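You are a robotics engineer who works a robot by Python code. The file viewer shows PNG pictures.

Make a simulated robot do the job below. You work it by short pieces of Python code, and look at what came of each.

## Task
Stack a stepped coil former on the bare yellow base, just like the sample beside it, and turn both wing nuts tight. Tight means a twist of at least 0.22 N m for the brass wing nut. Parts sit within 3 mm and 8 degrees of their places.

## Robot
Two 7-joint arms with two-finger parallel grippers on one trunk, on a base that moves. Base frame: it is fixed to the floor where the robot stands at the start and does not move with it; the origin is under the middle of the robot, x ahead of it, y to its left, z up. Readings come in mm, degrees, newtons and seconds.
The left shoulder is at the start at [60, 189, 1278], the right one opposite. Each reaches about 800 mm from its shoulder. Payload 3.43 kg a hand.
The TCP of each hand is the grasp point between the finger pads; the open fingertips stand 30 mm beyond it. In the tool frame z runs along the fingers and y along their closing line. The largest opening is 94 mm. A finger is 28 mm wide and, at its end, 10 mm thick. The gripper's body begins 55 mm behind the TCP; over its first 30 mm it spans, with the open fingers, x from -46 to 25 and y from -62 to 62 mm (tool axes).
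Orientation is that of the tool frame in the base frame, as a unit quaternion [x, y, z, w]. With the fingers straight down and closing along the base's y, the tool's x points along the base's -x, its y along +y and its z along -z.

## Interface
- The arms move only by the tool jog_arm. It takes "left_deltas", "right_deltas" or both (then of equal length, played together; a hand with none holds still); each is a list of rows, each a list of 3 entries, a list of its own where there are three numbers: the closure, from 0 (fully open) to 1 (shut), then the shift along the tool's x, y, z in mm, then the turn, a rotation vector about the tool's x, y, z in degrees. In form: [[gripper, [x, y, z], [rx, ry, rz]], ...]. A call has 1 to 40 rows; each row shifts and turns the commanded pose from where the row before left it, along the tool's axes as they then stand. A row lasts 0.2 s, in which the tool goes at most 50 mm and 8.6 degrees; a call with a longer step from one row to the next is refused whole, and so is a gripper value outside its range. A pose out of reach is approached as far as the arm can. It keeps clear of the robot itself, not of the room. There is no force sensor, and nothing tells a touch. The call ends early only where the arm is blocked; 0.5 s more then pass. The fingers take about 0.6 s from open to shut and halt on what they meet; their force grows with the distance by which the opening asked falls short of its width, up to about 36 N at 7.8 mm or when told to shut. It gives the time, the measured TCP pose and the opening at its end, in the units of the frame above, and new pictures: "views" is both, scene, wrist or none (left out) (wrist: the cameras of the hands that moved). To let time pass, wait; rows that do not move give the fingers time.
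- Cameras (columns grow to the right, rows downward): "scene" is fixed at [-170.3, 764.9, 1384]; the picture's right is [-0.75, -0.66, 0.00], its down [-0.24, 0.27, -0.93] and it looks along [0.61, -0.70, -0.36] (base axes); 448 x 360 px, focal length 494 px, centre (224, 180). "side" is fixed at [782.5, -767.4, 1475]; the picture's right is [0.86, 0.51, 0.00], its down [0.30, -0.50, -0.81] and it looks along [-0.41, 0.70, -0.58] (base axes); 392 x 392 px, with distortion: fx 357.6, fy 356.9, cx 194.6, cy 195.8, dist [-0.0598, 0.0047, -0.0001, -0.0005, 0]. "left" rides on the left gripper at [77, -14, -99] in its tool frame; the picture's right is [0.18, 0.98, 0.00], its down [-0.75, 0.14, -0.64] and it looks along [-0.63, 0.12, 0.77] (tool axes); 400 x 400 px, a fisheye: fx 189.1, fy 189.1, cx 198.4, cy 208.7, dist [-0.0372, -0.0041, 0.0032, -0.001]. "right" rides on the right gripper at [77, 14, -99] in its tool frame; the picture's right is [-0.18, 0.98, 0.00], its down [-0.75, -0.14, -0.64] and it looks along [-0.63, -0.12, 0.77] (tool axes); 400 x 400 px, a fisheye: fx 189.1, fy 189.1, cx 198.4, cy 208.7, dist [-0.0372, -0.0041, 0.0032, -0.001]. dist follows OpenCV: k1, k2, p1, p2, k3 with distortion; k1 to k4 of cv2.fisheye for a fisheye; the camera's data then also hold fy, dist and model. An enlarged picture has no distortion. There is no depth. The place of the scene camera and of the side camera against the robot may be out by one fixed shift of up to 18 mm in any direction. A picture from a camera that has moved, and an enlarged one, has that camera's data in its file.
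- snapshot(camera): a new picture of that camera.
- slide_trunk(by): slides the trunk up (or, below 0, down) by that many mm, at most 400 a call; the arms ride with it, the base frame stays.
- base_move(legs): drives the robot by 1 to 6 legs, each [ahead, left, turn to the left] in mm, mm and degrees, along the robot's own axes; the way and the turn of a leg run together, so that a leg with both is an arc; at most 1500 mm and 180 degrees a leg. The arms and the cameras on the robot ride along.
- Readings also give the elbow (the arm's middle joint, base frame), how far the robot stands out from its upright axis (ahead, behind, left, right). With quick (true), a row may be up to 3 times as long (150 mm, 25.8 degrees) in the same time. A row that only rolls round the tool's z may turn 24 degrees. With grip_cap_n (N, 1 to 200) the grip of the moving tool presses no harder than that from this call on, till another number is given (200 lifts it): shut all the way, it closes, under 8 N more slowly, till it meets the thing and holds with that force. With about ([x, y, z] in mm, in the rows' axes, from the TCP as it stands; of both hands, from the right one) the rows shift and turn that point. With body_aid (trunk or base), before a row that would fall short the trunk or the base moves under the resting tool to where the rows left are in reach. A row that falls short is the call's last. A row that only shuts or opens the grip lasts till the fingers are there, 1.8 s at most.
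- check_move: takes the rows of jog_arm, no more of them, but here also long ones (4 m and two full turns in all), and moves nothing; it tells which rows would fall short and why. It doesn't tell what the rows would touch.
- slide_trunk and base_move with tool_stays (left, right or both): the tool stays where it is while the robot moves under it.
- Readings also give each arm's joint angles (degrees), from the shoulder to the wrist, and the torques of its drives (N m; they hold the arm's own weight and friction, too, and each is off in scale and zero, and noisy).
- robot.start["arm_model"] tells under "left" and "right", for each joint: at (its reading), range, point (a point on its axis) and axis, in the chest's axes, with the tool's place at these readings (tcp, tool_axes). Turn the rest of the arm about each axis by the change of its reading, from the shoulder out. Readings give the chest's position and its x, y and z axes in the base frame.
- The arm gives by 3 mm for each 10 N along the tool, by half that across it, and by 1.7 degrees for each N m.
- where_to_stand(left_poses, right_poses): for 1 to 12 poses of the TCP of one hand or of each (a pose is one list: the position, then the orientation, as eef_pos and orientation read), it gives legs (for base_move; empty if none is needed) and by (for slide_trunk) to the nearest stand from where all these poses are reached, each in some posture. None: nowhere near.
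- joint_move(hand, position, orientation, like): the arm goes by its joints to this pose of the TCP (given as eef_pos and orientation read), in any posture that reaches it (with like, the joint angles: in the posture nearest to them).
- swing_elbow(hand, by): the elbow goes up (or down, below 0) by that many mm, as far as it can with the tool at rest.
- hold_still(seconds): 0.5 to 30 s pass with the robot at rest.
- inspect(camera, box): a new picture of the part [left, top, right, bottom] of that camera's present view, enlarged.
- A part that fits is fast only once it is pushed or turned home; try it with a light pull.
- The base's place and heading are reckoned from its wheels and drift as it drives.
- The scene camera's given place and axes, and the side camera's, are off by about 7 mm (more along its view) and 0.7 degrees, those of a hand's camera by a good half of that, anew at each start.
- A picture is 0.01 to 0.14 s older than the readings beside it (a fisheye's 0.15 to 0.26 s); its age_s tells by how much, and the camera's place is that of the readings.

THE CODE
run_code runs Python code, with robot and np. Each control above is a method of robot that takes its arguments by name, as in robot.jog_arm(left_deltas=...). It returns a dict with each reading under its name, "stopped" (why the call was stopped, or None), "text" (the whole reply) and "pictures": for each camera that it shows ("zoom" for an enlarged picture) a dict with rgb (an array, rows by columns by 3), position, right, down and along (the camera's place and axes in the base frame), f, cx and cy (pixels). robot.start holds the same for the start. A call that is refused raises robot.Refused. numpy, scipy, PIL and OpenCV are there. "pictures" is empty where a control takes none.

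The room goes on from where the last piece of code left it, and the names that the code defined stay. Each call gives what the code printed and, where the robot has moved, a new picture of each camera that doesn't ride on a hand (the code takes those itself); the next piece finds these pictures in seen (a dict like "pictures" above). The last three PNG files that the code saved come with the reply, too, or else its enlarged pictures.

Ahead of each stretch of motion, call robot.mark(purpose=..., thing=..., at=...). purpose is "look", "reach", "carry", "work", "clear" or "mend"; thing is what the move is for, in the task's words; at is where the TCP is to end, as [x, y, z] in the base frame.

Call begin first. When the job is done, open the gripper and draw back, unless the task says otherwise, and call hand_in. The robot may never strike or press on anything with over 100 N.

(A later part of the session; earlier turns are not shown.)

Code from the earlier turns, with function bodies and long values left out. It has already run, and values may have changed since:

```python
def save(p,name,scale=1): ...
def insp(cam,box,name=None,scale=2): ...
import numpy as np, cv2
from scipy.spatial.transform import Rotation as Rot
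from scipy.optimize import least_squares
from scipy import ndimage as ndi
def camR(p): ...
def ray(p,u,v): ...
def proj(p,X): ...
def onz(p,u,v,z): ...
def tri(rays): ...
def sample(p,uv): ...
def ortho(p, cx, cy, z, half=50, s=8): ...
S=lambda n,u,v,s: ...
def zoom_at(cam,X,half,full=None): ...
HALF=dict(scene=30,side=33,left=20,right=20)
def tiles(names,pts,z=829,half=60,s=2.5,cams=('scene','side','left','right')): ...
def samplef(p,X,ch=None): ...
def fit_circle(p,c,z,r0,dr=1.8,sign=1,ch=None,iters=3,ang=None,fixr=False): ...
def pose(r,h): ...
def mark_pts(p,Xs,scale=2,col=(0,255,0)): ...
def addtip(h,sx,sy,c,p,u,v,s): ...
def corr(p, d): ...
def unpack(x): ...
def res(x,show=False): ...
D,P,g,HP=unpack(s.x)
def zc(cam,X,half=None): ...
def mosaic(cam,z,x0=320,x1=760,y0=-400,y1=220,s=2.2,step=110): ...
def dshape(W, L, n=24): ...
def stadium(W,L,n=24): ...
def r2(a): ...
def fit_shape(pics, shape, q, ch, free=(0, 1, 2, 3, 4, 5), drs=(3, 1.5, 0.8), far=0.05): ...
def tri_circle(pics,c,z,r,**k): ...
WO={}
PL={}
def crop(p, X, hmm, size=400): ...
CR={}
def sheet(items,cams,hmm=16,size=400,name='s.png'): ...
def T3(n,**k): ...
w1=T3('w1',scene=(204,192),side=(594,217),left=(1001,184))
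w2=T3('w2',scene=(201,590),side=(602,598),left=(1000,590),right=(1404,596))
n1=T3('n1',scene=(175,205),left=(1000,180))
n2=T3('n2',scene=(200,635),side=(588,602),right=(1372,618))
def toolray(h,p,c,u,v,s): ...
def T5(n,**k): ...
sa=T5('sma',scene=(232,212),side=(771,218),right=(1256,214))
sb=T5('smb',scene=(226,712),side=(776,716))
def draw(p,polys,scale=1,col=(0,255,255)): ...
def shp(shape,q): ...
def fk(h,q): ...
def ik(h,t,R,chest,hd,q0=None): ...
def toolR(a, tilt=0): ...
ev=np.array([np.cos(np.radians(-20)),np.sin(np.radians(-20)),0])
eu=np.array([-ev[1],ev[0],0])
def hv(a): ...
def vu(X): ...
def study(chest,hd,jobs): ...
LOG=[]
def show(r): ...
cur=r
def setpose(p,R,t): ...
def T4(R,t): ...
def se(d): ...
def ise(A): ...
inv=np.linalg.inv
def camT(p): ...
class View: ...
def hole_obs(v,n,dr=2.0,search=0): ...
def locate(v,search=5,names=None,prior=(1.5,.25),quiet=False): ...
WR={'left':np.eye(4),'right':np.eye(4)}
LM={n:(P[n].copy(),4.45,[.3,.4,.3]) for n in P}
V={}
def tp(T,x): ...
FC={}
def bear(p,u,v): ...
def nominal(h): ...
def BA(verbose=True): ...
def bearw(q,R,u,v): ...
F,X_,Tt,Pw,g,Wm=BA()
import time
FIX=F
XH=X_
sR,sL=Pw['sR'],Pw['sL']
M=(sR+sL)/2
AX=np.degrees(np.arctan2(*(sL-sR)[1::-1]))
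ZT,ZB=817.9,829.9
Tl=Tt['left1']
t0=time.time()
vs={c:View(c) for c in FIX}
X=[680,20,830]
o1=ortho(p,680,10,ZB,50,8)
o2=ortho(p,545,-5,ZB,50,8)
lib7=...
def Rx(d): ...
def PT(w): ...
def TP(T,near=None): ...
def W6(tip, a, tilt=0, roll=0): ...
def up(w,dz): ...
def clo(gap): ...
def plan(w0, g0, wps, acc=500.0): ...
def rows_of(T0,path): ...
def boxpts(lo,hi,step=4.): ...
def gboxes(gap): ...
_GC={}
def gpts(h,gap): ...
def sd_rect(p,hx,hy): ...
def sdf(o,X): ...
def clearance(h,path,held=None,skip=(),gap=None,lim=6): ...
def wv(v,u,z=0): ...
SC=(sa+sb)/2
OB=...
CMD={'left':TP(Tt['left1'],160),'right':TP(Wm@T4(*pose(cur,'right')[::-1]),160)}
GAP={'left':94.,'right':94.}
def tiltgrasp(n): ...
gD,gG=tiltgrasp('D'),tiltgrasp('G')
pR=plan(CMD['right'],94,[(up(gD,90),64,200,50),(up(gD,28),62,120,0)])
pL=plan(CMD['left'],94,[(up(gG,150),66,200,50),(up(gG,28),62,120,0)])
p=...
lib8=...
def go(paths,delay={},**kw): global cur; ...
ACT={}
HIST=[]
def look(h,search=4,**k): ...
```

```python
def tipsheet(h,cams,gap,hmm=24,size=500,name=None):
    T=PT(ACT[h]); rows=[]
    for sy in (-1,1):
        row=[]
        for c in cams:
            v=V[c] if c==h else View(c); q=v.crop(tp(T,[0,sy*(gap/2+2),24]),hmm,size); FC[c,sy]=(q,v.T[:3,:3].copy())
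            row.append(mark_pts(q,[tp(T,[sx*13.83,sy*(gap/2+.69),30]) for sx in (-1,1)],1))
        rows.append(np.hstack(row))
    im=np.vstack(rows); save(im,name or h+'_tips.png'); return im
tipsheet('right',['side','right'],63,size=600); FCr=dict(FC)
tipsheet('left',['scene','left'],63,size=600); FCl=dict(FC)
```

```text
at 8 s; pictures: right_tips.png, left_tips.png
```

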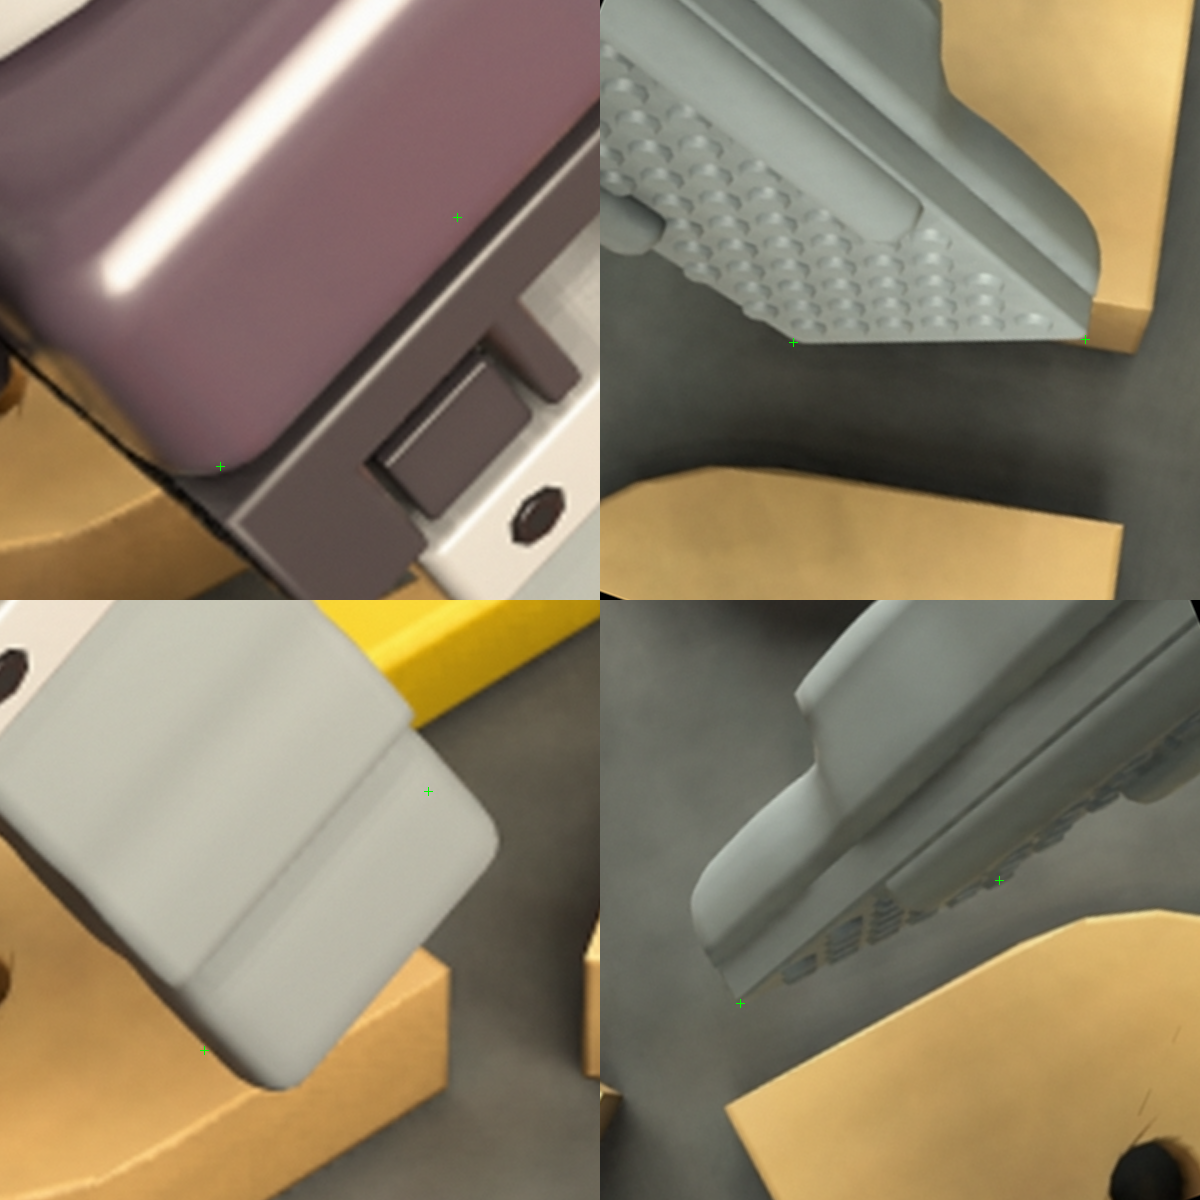

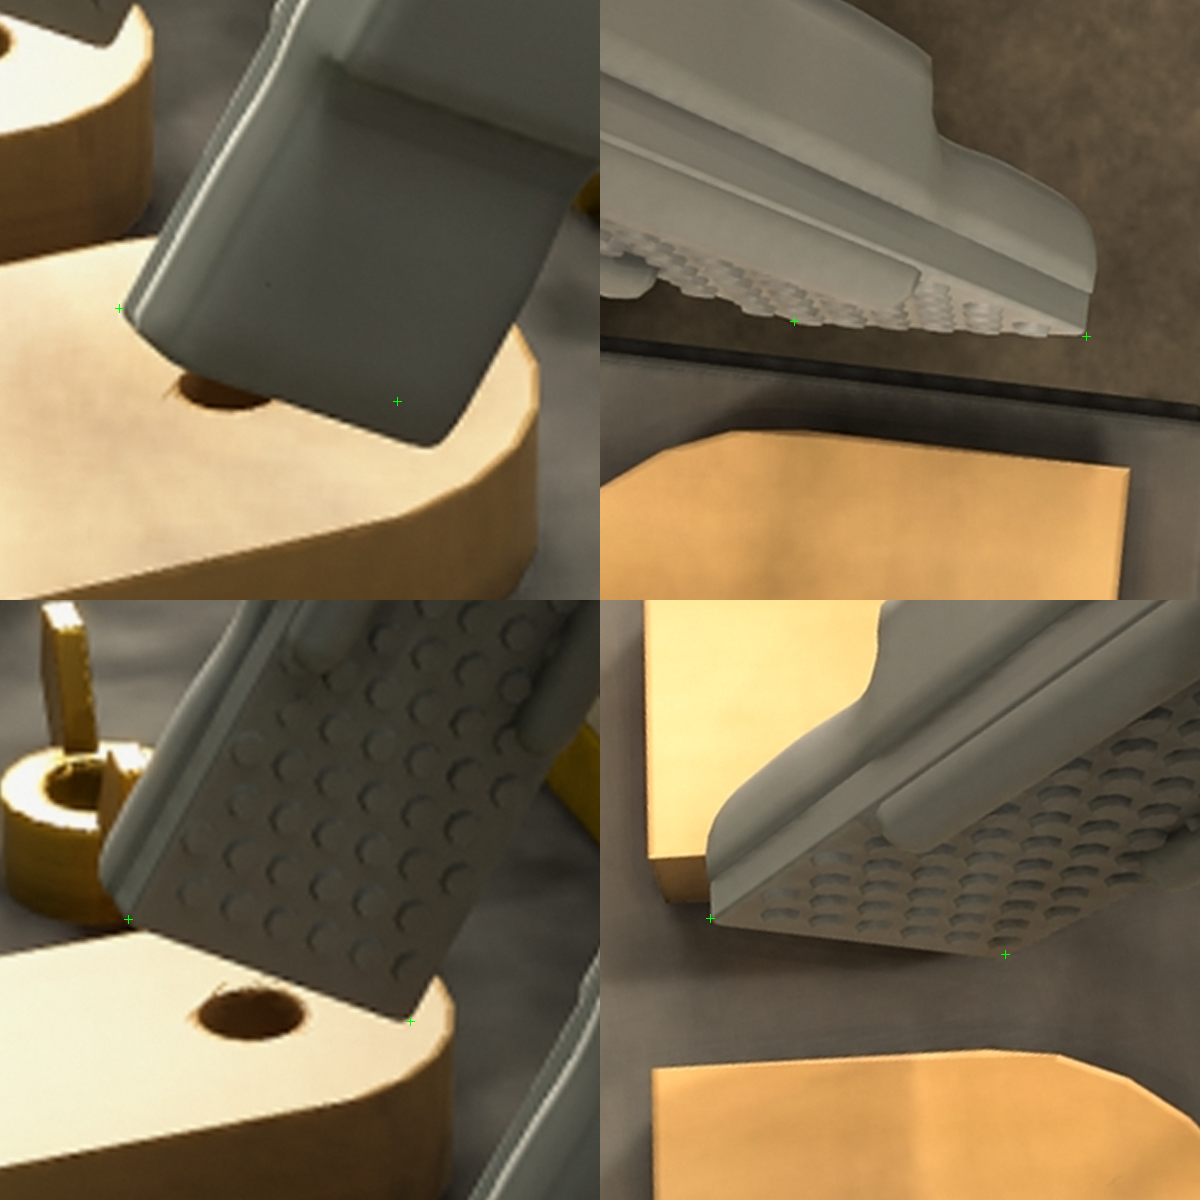

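```python
def aim(h,w): return np.array(w,float)-(ACT[h]-CMD[h])
def down_grip(h,w,gap_open,gap_shut,v=70):
    c=aim(h,w); d=CMD[h][2]-c[2]
    p=plan(CMD[h],GAP[h],[(up(c,d*.6),gap_open,v,6),(c,gap_open,v,0)])
    return np.vstack([p,np.r_[c,gap_open],np.r_[c,gap_shut]])
robot.mark(purpose='reach',thing='widest wood halves',at=list(np.round(gD[:3])))
go({'right':down_grip('right',gD,62,42),'left':down_grip('left',gG,62,42)})
for h in ('left','right'): v=look(h,names=[n for n in LM if n not in 'DG']); save(v.raw,h+'.png',2)
print(gG,gD)
```

```text
right t 9.9 read-cmd [-1.36 -0.06 -0.99 -0.09 -0.07 -0.18] gap 51.1 q [-7.8, 32.3, 63.9, 64.4, 67.1, 32.7, 36.6] chest z 1190.3
left t 9.9 read-cmd [-1.71 -0.25 -0.74 -0.27  0.21  0.06] gap 51.1 q [7.8, 34.2, 52.3, 90.5, -93.8, 30.1, -5.5] chest z 1190.3
left located: d [-0.17 -0.31 -0.42 -0.12  0.08 -0.01] H:0.00 I:0.01 J:0.01
left actual [508.43 149.   852.07  69.75  30.34  -0.21] act-cmd [-1.83 -0.11 -0.37 -0.15  0.11 -0.09]
right located: d [ 0.13 -0.21  0.   -0.06  0.03  0.1 ] B:0.04 E:0.09 p5a:0.05 p5b:0.08 p1a:0.02 p1b:0.05 p4a:0.04 p4b:0.06 p2b:0.02
right actual [ 445.02 -220.36  852.62   69.74   30.2    -0.49] act-cmd [-1.71 -0.93 -1.47 -0.19 -0.19 -0.2 ]
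[508.12 149.01 852.88  69.74  30.     0.  ] [ 445.72 -218.53  852.88   69.86   30.      0.  ]
at 10 s; pictures: scene, side, left.png, right.png
```

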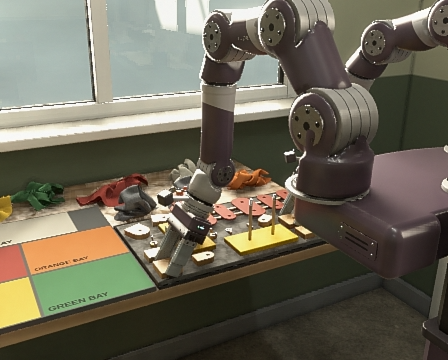

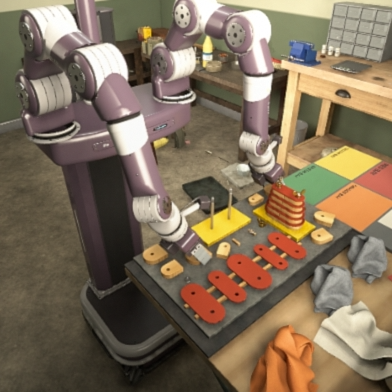

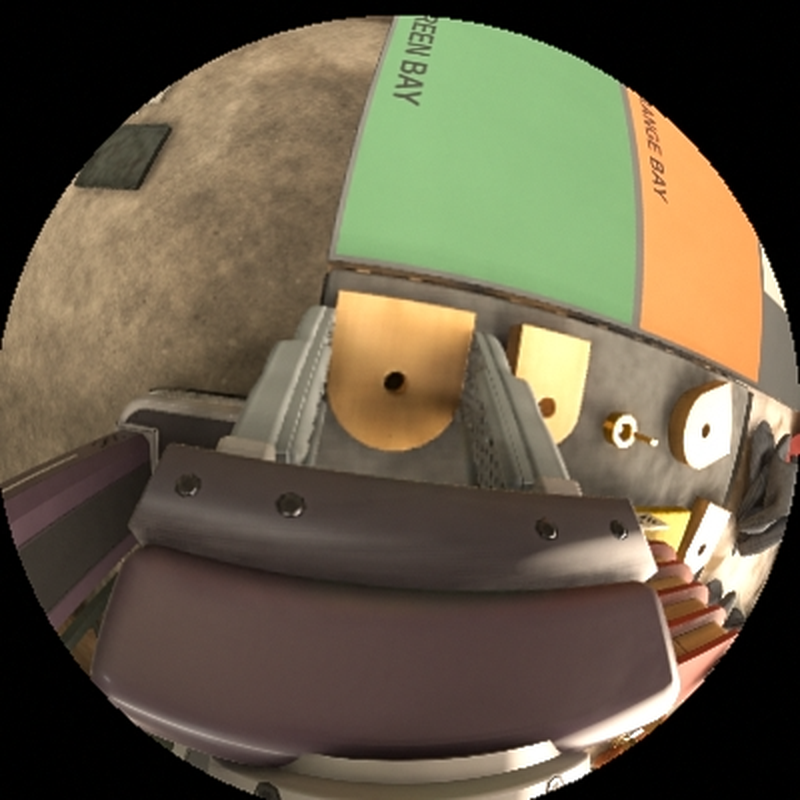

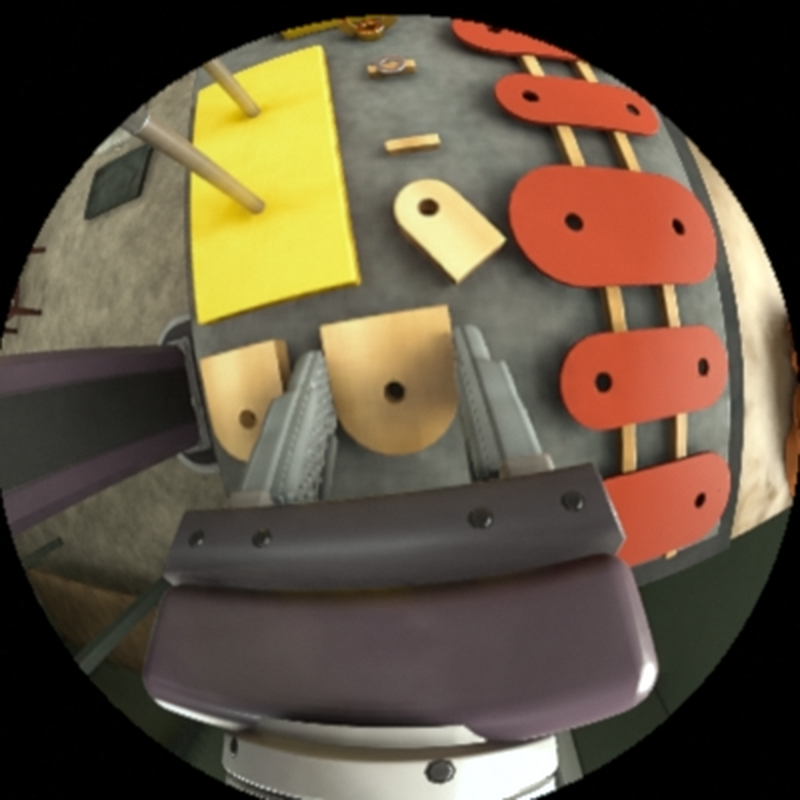

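```python
lib9=r'''
def circ(r,c=(0,0),n=40,inward=True):
    a=np.arange(n)/n*2*np.pi; d=np.c_[np.cos(a),np.sin(a)]; return d*r+c,(-d if inward else d)
def model(n):
    # edges of the top face in the part's frame (z=0 is the top); normals point off the material
    if n in WO: parts=[dshape(WO[n][4],31.6),circ(4.47)]; ch=[1,0,-.3]; kinds=[0,1]
    else: parts=[stadium(PL[n][4],64),circ(4.56,(32,0)),circ(4.56,(-32,0))]; ch=[1,-.6,0]; kinds=[0,1,1]
    X=np.vstack([p[0] for p in parts]); N=np.vstack([p[1] for p in parts]); K=np.concatenate([np.full(len(p[0]),k) for p,k in zip(parts,kinds)])
    return dict(X=np.c_[X,np.zeros(len(X))],N=np.c_[N,np.zeros(len(X))],K=K,ch=ch)
def partT(q): return T4(Rot.from_euler('z',q[3],degrees=True).as_matrix(),q[:3])
def hidden(o,X,Ttool,gap,pad=.4):
    Ti=inv(Ttool); a=tp(Ti,o); d=tp(Ti,X)-a; hid=np.zeros(len(X),bool)
    for lo,hi in gboxes(gap+2*pad+1.4):
        lo=np.array(lo)-pad; hi=np.array(hi)+pad
        with np.errstate(all='ignore'): t1=(lo-a)/d; t2=(hi-a)/d
        tn=np.minimum(t1,t2).max(1); tf=np.maximum(t1,t2).min(1); hid|=(tn<tf)&(tn<.999)&(tf>0)
    return hid
def find_edges(p,m,T,dr,occ=(),far=.0):
    X=tp(T,m['X']); N=m['N']@T[:3,:3].T; o=np.array(p['position'])
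    v=X-o; dist=np.linalg.norm(v,axis=1); v/=dist[:,None]
    t=np.arange(-dr-.6,dr+.6,.05); Y=X[:,None]+N[:,None]*t[None,:,None]
    g=-ndi.gaussian_filter1d(samplef(p,Y,m['ch']),4,axis=1,order=1)[:,12:-12]; t=t[12:-12]; k=g.argmax(1); w=g.max(1)
    uv=proj(p,X); H,W=p['rgb'].shape[:2]
    ok=(((v*N).sum(1)>far)|(m['K']==1))&(uv[:,0]>4)&(uv[:,0]<W-4)&(uv[:,1]>4)&(uv[:,1]<H-4)&(v@p['along']>.2)
    for Tt_,gap in occ: ok&=~hidden(o,X,Tt_,gap)
    if ok.sum()<3: return None
    ok&=(w>max(.25*np.percentile(w[ok],70),.35))&(k>0)&(k<len(t)-1)
    E=X+N*t[k][:,None]; b=(E-o)/np.linalg.norm(E-o,axis=1)[:,None]
    return np.where(ok)[0],b[ok]@camR(p),E[ok]
def edge_res(m,T,C,i,b):
    X=tp(T,m['X'][i]); N=m['N'][i]@T[:3,:3].T; Z=T[:3,2]; Tg=np.cross(Z,N); d=b@C[:3,:3].T
    n=np.cross(Tg,d); n/=np.linalg.norm(n,axis=1)[:,None]; return ((X-C[:3,3])*n).sum(1)
def fit_obj(pics,m,T0,sd=(1,1,1,1,1,1),drs=(2,1,.6),occ=(),far=.0,draw_to=None):
    T=T0.copy(); x=np.zeros(6); sd=np.array(sd,float)
    for dr in drs:
        ob=[(p,camT(p),find_edges(p,m,T,dr,occ,far)) for p in pics]; ob=[o for o in ob if o[2] is not None and len(o[2][0])]
        def f(x):
            r=np.concatenate([edge_res(m,T0@se(x),C,e[0],e[1]) for p,C,e in ob])/.12
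            return np.r_[np.sign(r)*np.sqrt(np.log1p(r*r))*.6,x/sd]
        s=least_squares(f,x); x=s.x; T=T0@se(x)
    rs=[edge_res(m,T,C,e[0],e[1]) for p,C,e in ob]
    if draw_to is not None:
        c=tp(T,m['X']).mean(0); R_=np.linalg.norm(tp(T,m['X'])-c,axis=1).max()*1.15
        for p,C,e in ob:
            q=crop(p,c,R_,500); q['rgb']=draw(q,[tp(T,m['X'])],col=(0,255,255)); draw_to.append(draw(q,[e[2]],col=(0,0,255)))
    return T,x,[(len(r),round(float(np.median(abs(r))),2)) for r in rs],np.sqrt(np.diag(inv(s.jac.T@s.jac)))
def zoom_obj(v,m,T,margin=6):
    X=tp(T,m['X']); uv=proj(v.full,X); c=X.mean(0); u0=proj(v.full,c)
    half=max(np.abs(uv-u0).max()+margin/np.linalg.norm(c-v.T[:3,3])*v.raw['f'],HALF[v.cam]*.8)
    return v.zoom(c,min(half,130))
HELD={}
def inhand(h,n,T0,sd=(2,2,.3,.3,.3,1.5),cams=(),drs=(3,1.2,.6),name=None):
    m=model(n); Tt_=PT(ACT[h]); ims=[]
    pics=[zoom_obj(V[h],m,T0)]+[zoom_obj(View(c),m,T0) for c in cams]
    T,x,e,sg=fit_obj(pics,m,T0,sd,drs,occ=[(Tt_,cur[h+'_finger_gap'])],far=-.1,draw_to=ims)
    print(n,'at',ise(T),'shift',x,e); save(np.hstack(ims),name or 'fit_%s.png'%h); return T
'''
open('lib9.py','w').write(lib9); exec(lib9)
for h,n in (('right','D'),('left','G')):
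    T=inhand(h,n,partT(WO[n])); HELD[h]=(n,inv(PT(ACT[h]))@T); print(ise(HELD[h][1])); del LM[n]; del OB[n]
```

```text
D at [ 446.99 -215.35  831.55    0.03   -0.25   68.88] shift [ 0.42 -0.1  -0.33 -0.11 -0.21 -0.98] [(92, 0.05)]
[  -5.94   -0.07   20.93 -173.73   -1.07  -46.54]
G at [509.53 151.51 831.38   0.09  -0.2   69.99] shift [-0.16 -0.46 -0.5  -0.04 -0.2   0.25] [(82, 0.06)]
[  -8.09    0.1    19.25 -173.59    0.47  -46.73]
at 10 s; pictures: fit_right.png, fit_left.png
```

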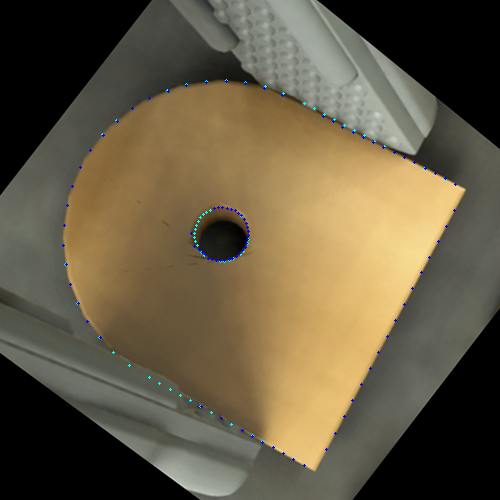

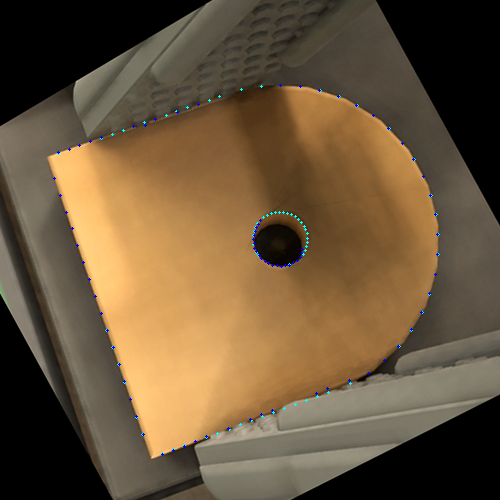

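```python
lib10=r'''
def held_pts(h):
    n,A=HELD[h]; X=model(n); X=X['X'][X['K']==0]; th=14 if n in WO else 4
    return tp(A,np.vstack([X,X-[0,0,th],X*.5-[0,0,th]]))
def tool_for(h,xy,ztop,a,near):
    return TP(partT([xy[0],xy[1],ztop,a])@inv(HELD[h][1]),near)
def chk(h,p,held=True,skip=(),lim=6,reach=True):
    off=np.r_[ACT[h]-CMD[h],0]; q=np.vstack([np.r_[CMD[h],GAP[h]],p])+off
    gap=cur[h+'_finger_gap']+1 if held else None
    print(h,len(p),'rows; near:',clearance(h,q,held_pts(h) if held is True else (held if held is not False else None),skip,gap,lim))
    if reach: print('  ',robot.check_move(**{h+'_deltas':rows_of(PT(CMD[h]),p[:40])})['text'])
'''
open('lib10.py','w').write(lib10); exec(lib10)
for h,n in (('right','D'),('left','G')):
    T=inhand(h,n,partT(WO[n]),sd=(2,2,.02,.05,.05,1.5)); HELD[h]=(n,inv(PT(ACT[h]))@T)
h='right'; hov=aim(h,tool_for(h,sR,932.8+14+4,AX,70)); print(hov)
c0=CMD[h]; mid=hov.copy(); mid[:3]+=-55*eu+14*ev+[0,0,8]
p=plan(c0,GAP[h],[(up(c0,35),GAP[h],120,25),(mid,GAP[h],180,30),(up(hov,6),GAP[h],120,6),(hov,GAP[h],50,0)])
chk(h,p)
```

```text
D at [ 447.01 -215.35  831.88   -0.     -0.01   68.92] shift [ 0.42 -0.12 -0.   -0.   -0.   -0.93] [(90, 0.05)]
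G at [509.45 151.5  831.88   0.    -0.    69.96] shift [-0.2  -0.39 -0.    0.   -0.    0.23] [(80, 0.1)]
[ 435.05 -112.88  973.01   70.9    30.39   -0.29]
right 10 rows; near: {'tray': (1.5, 0.0), 'held-tray': (-0.0, 0.0)}
   every row is in reach
at 10 s; pictures: scene, side, fit_right.png, fit_left.png
```

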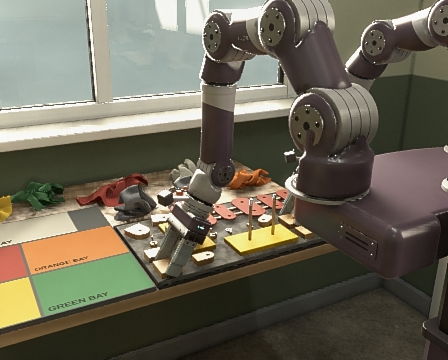

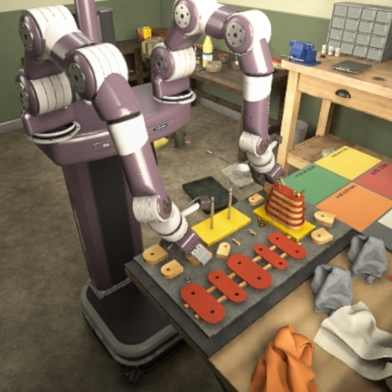

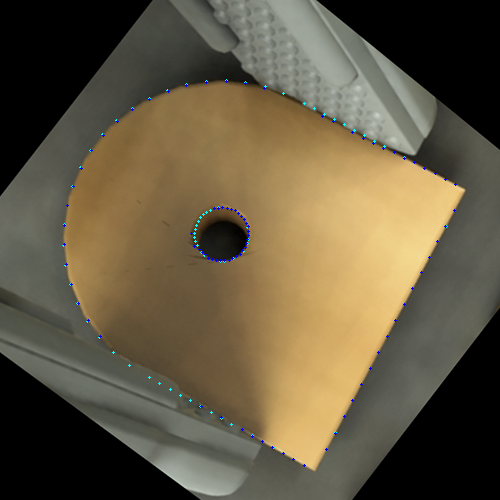

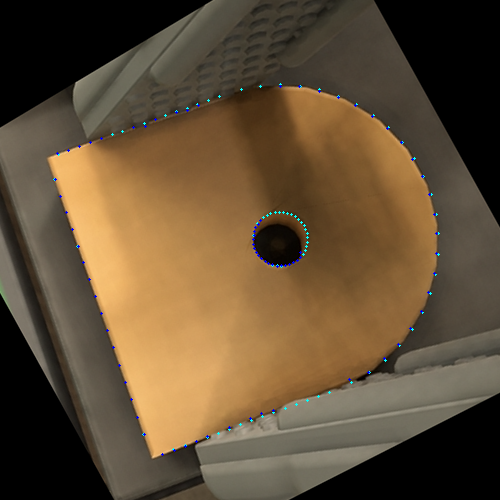

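```python
def held_pts(h):
    n,A=HELD[h]; X=model(n); X=X['X'][X['K']==0]; th=14 if n in WO else 4
    return tp(A,np.vstack([X]+[X*k-[0,0,th] for k in (1,.8,.6,.4,.2)]))
chk(h,p,reach=False)
robot.mark(purpose='carry',thing='widest wood half',at=list(np.round(hov[:3])))
go({h:p})
v=look(h); save(v.raw,h+'.png',2)
T=inhand(h,'D',PT(ACT[h])@HELD[h][1],sd=(1,1,1,.5,.5,.5),cams=('side','scene'),drs=(1.5,.8,.6))
print('hole bottom - stud',tp(T,[0,0,-14])-sR)
save(v.crop(tp(T,[0,0,0]),10,500),'hole.png')
```

```text
right 10 rows; near: {'tray': (1.5, 0.0), 'held-tray': (-0.0, 0.0), 'held-sR': (4.2, 10.0)}
right t 12.4 read-cmd [-2.1   0.84 -1.31  0.07 -0.2  -0.25] gap 51.1 q [-25.2, 11.1, 57.1, 84.3, 65.7, 29.9, 55.6] chest z 1190.3
right located: d [ 0.53 -0.44 -1.83 -0.15 -0.06  0.07] F:0.04 H:0.03 J:0.15 p3a:0.01 p3b:0.07 p5a:0.01 p5b:0.06 p1a:0.03 p1b:0.06 p4b:0.02 p2b:0.04
right actual [ 433.92 -112.06  972.97   70.84   30.02   -0.36] act-cmd [-1.13  0.82 -0.04 -0.06 -0.37 -0.07]
D at [ 435.73 -107.02  951.52   -0.21    0.01   70.19] shift [ 0.03  0.03 -0.69 -0.26 -0.06  0.11] [(74, 0.1), (26, 0.13), (42, 0.08)]
hole bottom - stud [0.51 1.71 4.77]
at 12 s; pictures: scene, side, right.png, fit_right.png, hole.png
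```

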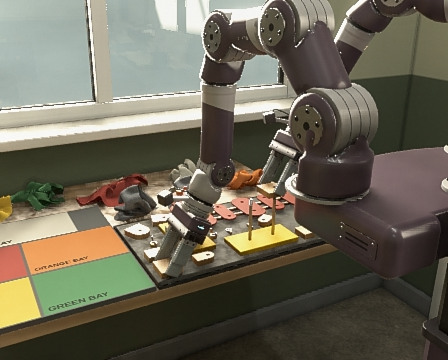

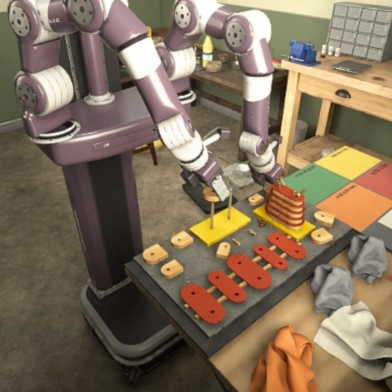

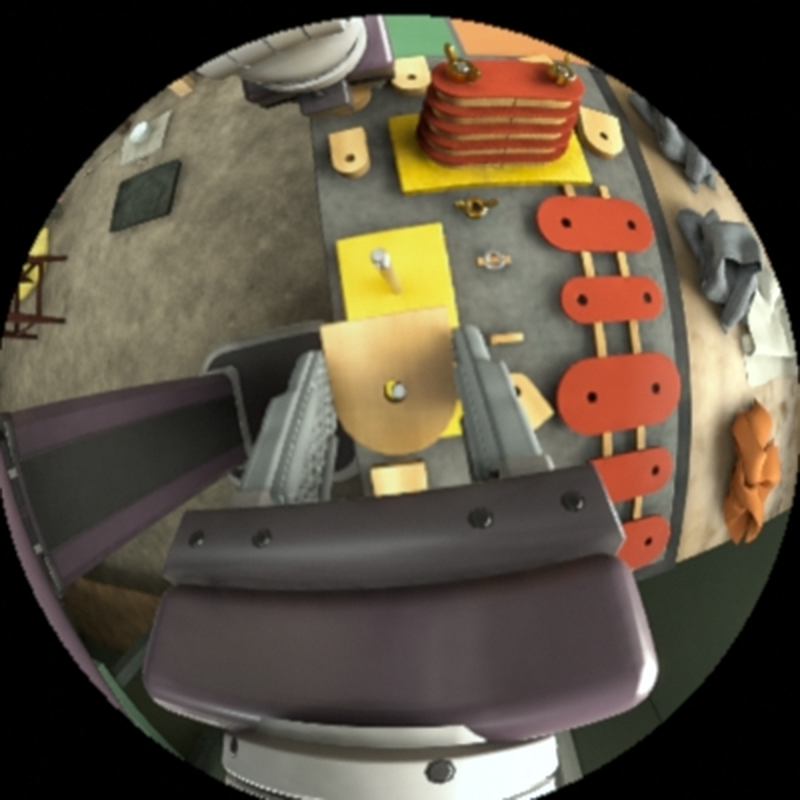

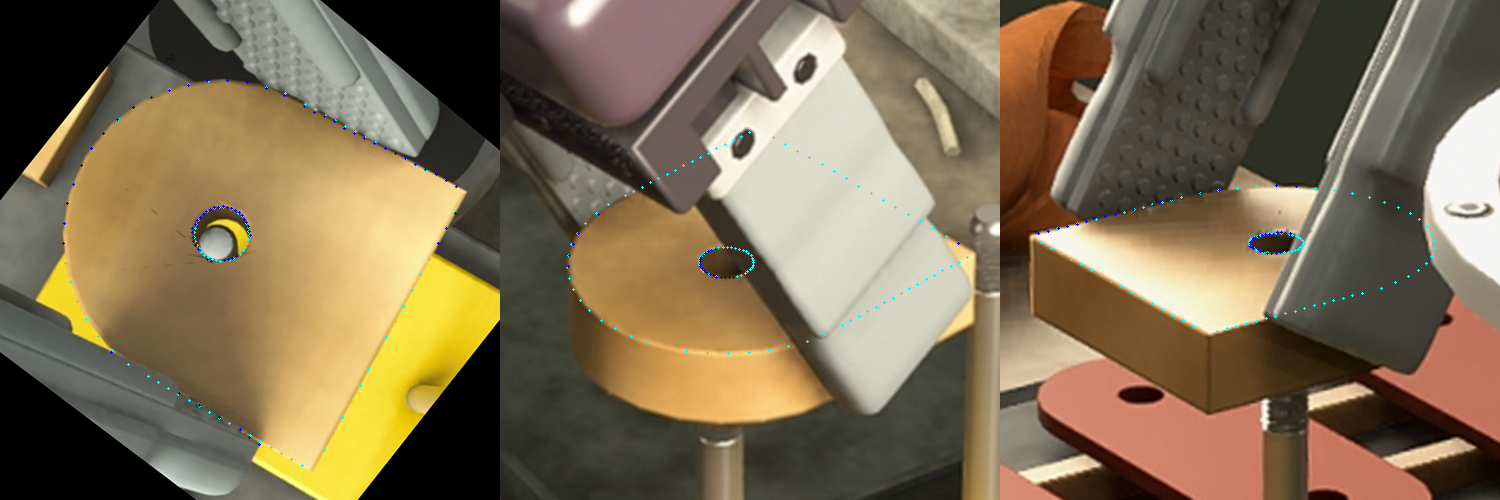

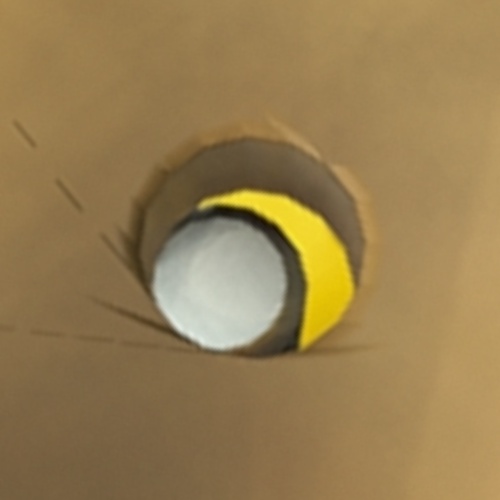

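```python
def target_from(h,T,xy,ztop,a):
    # command that takes the part from its measured pose T to the wanted one
    Dl=partT([xy[0],xy[1],ztop,a])@inv(T); return aim(h,TP(Dl@PT(ACT[h]),CMD[h][3]))
c=target_from(h,T,sR,932.8+14+1.5,AX); print(c-CMD[h])
go({h:plan(CMD[h],GAP[h],[(c,GAP[h],15,0)])})
v=look(h,search=2.5)
T=inhand(h,'D',PT(ACT[h])@HELD[h][1],sd=(1,1,1,.3,.3,.5),cams=('side','scene'),drs=(1.5,.8,.6))
print('hole bottom - stud',tp(T,[0,0,-14])-sR)
save(mark_pts(v.crop(tp(T,[0,0,0]),10,500),[sR],1),'hole.png')
```

```text
[-0.47 -1.8  -3.23 -0.39  0.12  0.18]
right t 13.1 read-cmd [-0.92  0.74 -0.58 -0.18 -0.32 -0.26] gap 51.1 q [-24.9, 11.1, 57.7, 84.2, 66.4, 29.7, 55.0] chest z 1190.3
right located: d [-0.95 -0.99 -0.24 -0.05  0.11 -0.42] F:0.03 H:0.05 J:0.21 p3a:0.04 p3b:0.06 p5a:0.04 p5b:0.07 p1a:0.02 p1b:0.04 p4b:0.02 p2b:0.05
right actual [ 433.01 -113.64  969.07   70.89   30.12   -0.42] act-cmd [-1.57  1.04 -0.7   0.37 -0.39 -0.3 ]
D at [ 434.84 -108.59  948.05   -0.07   -0.2    70.15] shift [ 0.01  0.04 -0.27 -0.22 -0.19  0.05] [(75, 0.1), (26, 0.24), (38, 0.05)]
hole bottom - stud [-0.37  0.19  1.29]
at 13 s; pictures: scene, side, fit_right.png, hole.png
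```

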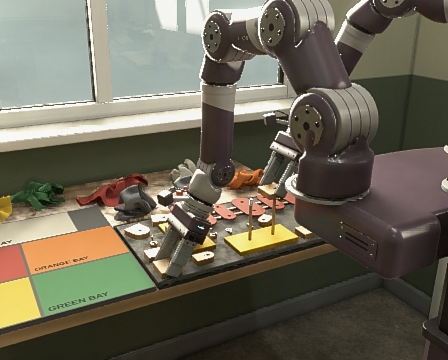

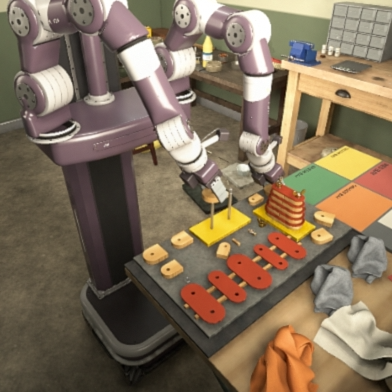

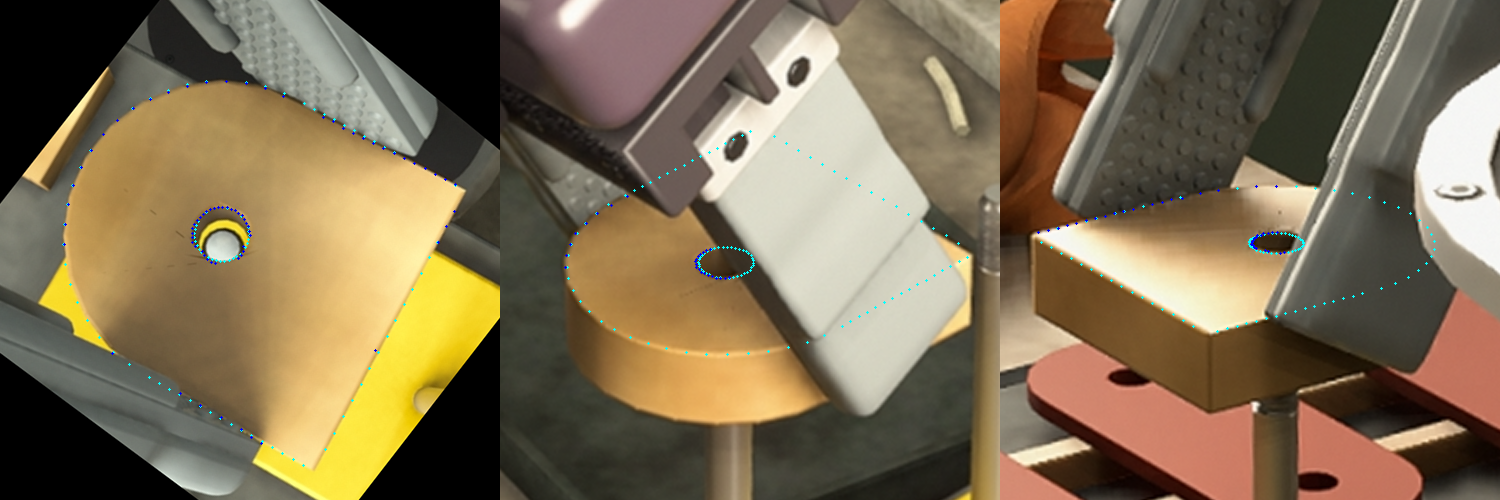

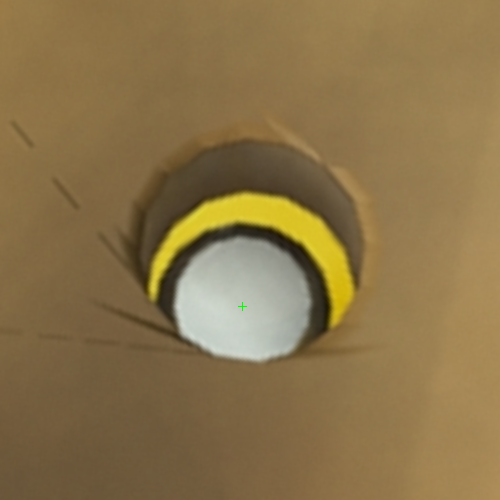

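```python
c=target_from(h,T,sR,932.8+14-22,AX); c[3:]=CMD[h][3:]+(c[3:]-CMD[h][3:])*.5; print(c-CMD[h])
go({h:plan(CMD[h],GAP[h],[(up(c,16),GAP[h],15,2),(c,GAP[h],40,0)])})
v=look(h,search=2.5)
T=inhand(h,'D',PT(ACT[h])@HELD[h][1],sd=(1,1,1,.3,.3,.5),cams=('side','scene'),drs=(1.5,.8,.6))
print('hole bottom - stud',tp(T,[0,0,-14])-sR, cur['right_joint torques'])
```

```text
[  0.46  -0.15 -23.24  -0.18  -0.06   0.09]
right t 14.8 read-cmd [-0.48 -0.7  -0.14 -0.1   0.14  0.26] gap 51.1 q [-24.4, 14.3, 60.3, 80.3, 69.3, 29.8, 51.2] chest z 1191.5
right located: d [-0.83 -1.18 -0.27 -0.23  0.22  0.14] E:0.08 F:0.02 H:0.05 J:0.20 p3a:0.02 p3b:0.05 p5a:0.02 p5b:0.04 p1a:0.03 p1b:0.05 p4b:0.03 p2b:0.03
right actual [ 433.92 -114.82  946.27   70.28   30.22   -0.02] act-cmd [-1.12  0.01 -0.27 -0.06 -0.23 -0.  ]
D at [ 435.92 -109.69  925.45    0.23    0.1    70.  ] shift [ 0.1  -0.18 -0.07 -0.17 -0.02  0.3 ] [(59, 0.17), (23, 0.11), (32, 0.06)]
hole bottom - stud [  0.62  -0.89 -21.3 ] [2.68, -10.95, -9.06, -3.93, 0.03, -0.59, 0.04]
at 15 s; pictures: scene, side, fit_right.png
```

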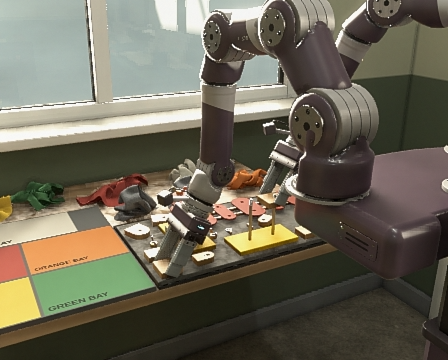

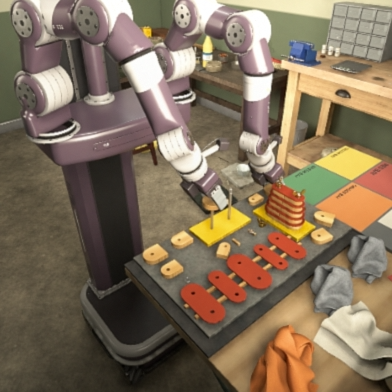

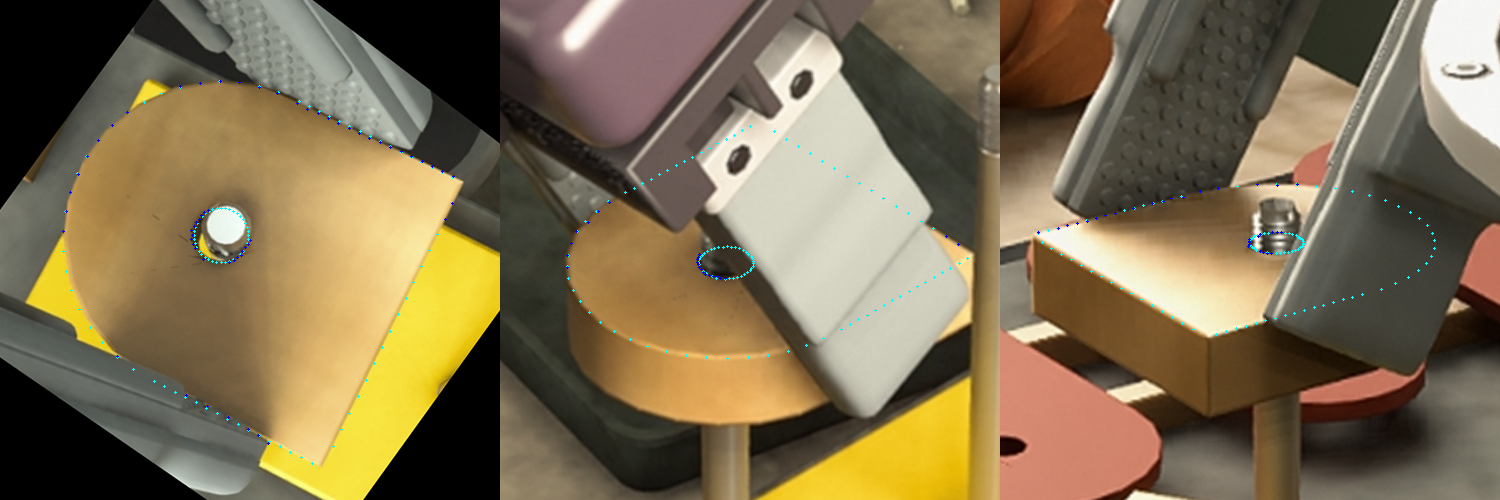

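```python
c=target_from(h,T,sR,ZB+14,AX); c[3:]=CMD[h][3:]+(c[3:]-CMD[h][3:])*.5; print(c-CMD[h])
p=plan(CMD[h],GAP[h],[(up(c,66),GAP[h],60,4),(up(c,8),GAP[h],70,4),(c,GAP[h],20,0)])
chk(h,p,skip=('held-sR',),lim=8)
go({h:p})
v=look(h,search=2.5)
T=inhand(h,'D',PT(ACT[h])@HELD[h][1],sd=(1,1,1,.3,.3,.5),cams=('side','scene'),drs=(1.5,.8,.6))
print('hole bottom - seat',tp(T,[0,0,-14])-[*sR[:2],ZB], cur['right_joint torques'])
```

```text
[ -0.75   0.97 -81.55   0.02  -0.02  -0.13]
right 8 rows; near: {'held-base': (-0.1, 8.0), 'base': (1.8, 8.0)}
   every row is in reach
right t 16.6 read-cmd [-0.33 -0.38 -0.89  0.07 -0.04  0.05] gap 51.1 q [-24.7, 26.0, 68.9, 65.8, 79.6, 27.8, 39.7] chest z 1190.7
right located: d [-0.16  0.25 -2.98 -0.11 -0.15 -0.02] E:0.09 F:0.01 p3a:0.01 p3b:0.06 p5a:0.05 p5b:0.01 p1a:0.07 p1b:0.06 p4a:0.02 p4b:0.03 p2b:0.01
right actual [ 434.02 -114.32  866.95   70.27   30.23    0.1 ] act-cmd [-0.28 -0.46  1.96 -0.08 -0.19  0.26]
D at [ 435.85 -109.61  845.6     0.55    0.2    70.01] shift [-0.35 -0.21 -0.61  0.02 -0.11  0.27] [(64, 0.17), (7, 0.36), (9, 0.04)]
hole bottom - seat [ 0.49 -0.76  1.7 ] [0.62, -11.74, -8.86, -3.68, 0.19, 0.42, 0.12]
at 17 s; pictures: scene, side, fit_right.png
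```

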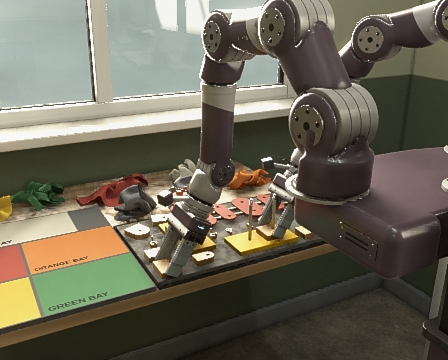

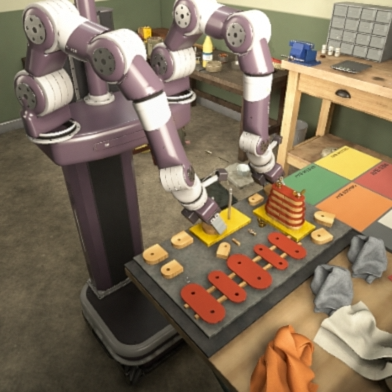

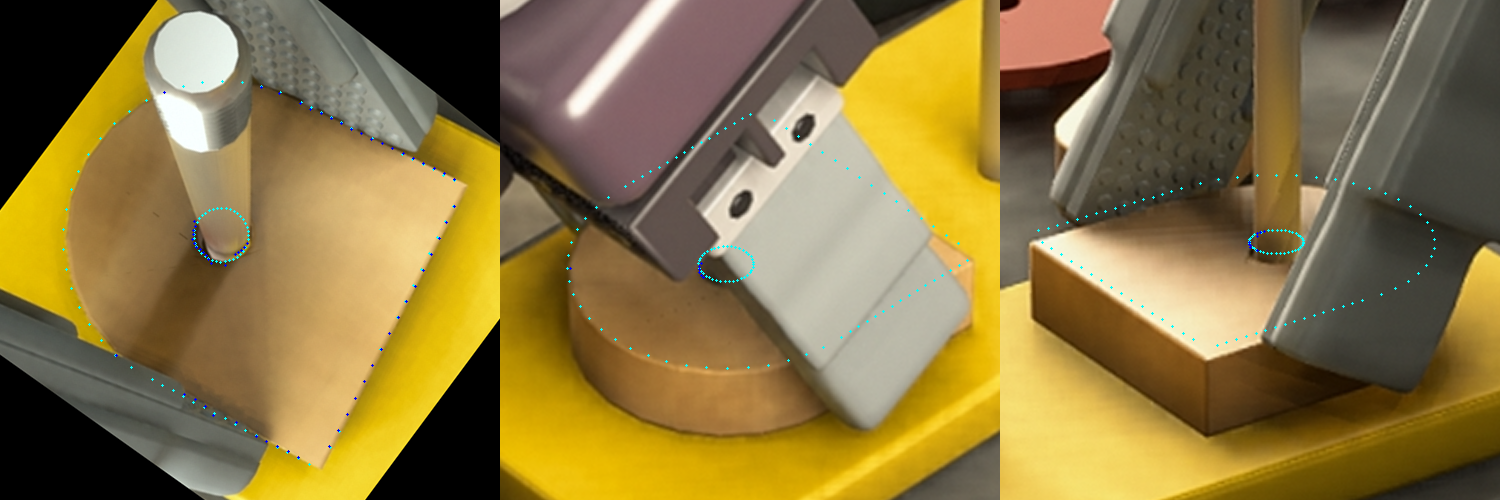

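```python
print(v.raw['age_s'])
cur=robot.hold_still(seconds=0.5); print(cur['time_s'],cur['right_joint torques'])
v=look(h,search=2.5); print(v.raw['age_s'])
T=inhand(h,'D',PT(ACT[h])@HELD[h][1],sd=(1,1,1,.3,.3,.5),cams=('side','scene'),drs=(1.5,.8,.6))
print('hole bottom - seat',tp(T,[0,0,-14])-[*sR[:2],ZB])
```

```text
0.227
17.1 [0.7, -12.0, -8.31, -3.36, 0.26, 0.31, 0.05]
right located: d [-0.24  0.54 -0.59 -0.02  0.02  0.1 ] E:0.10 F:0.01 p3a:0.01 p3b:0.06 p5a:0.05 p5b:0.00 p1a:0.07 p1b:0.07 p4a:0.02 p4b:0.03 p2b:0.02
right actual [ 433.84 -114.77  864.59   70.27   30.27   -0.02] act-cmd [-0.45 -0.92 -0.4  -0.09 -0.15  0.13]
0.238
D at [ 436.01 -109.96  843.65    0.32   -0.08   70.14] shift [-0.16 -0.45 -0.2  -0.2  -0.16  0.45] [(51, 0.17), (9, 0.3), (34, 0.06)]
hole bottom - seat [ 0.73 -1.13 -0.25]
at 17 s; pictures: scene, side, fit_right.png
```

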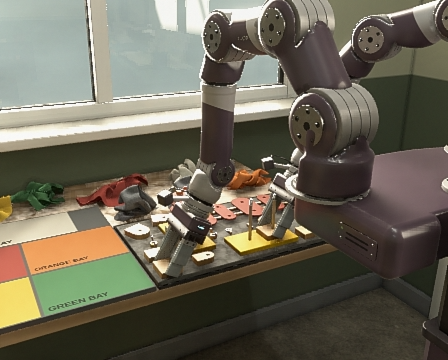

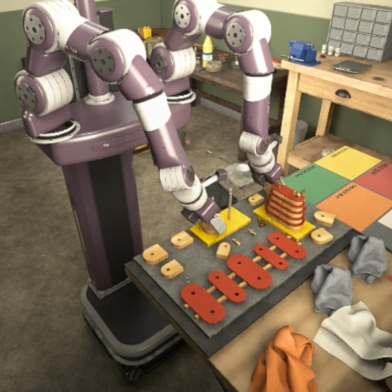

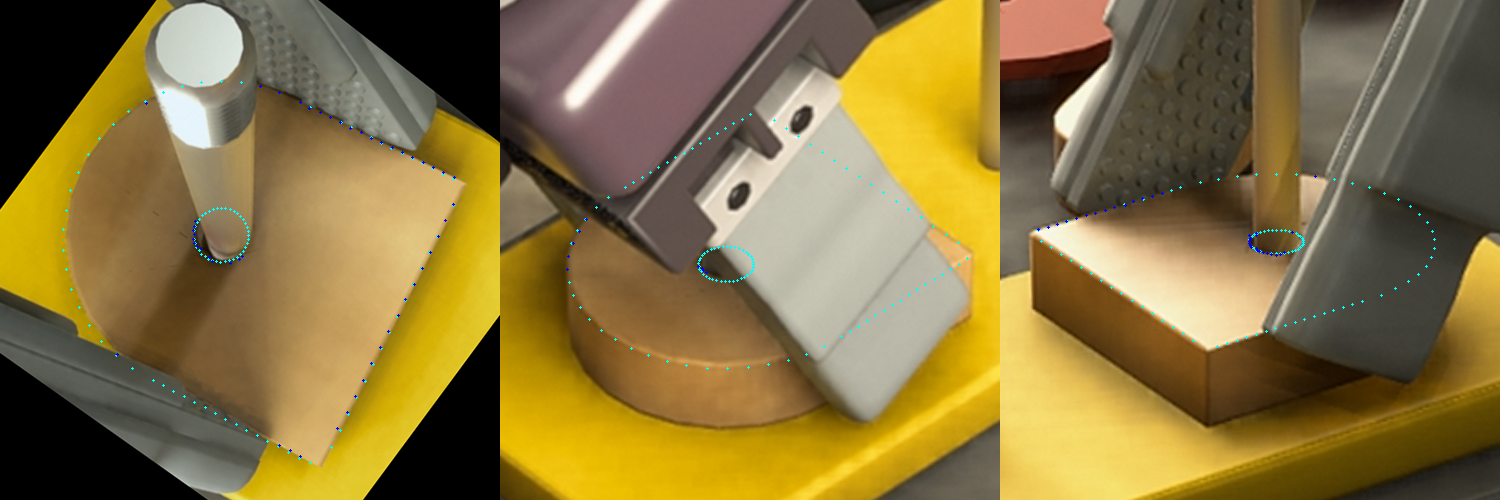

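```python
def studcheck(cams,hmm=9,size=360,z=None):
    rows=[]; vs={c:(V[c] if c in V else View(c)) for c in cams}
    for X in (sR,sL):
        ring=np.c_[circ(3,X[:2],24)[0],np.full(24,X[2])]
        rows.append(np.hstack([draw(vs[c].crop(X,hmm,size),[ring],col=(0,255,0)) for c in cams]))
    save(np.vstack(rows),'studs.png')
studcheck(['scene','side','right'])
```

```text
at 17 s; pictures: studs.png
```

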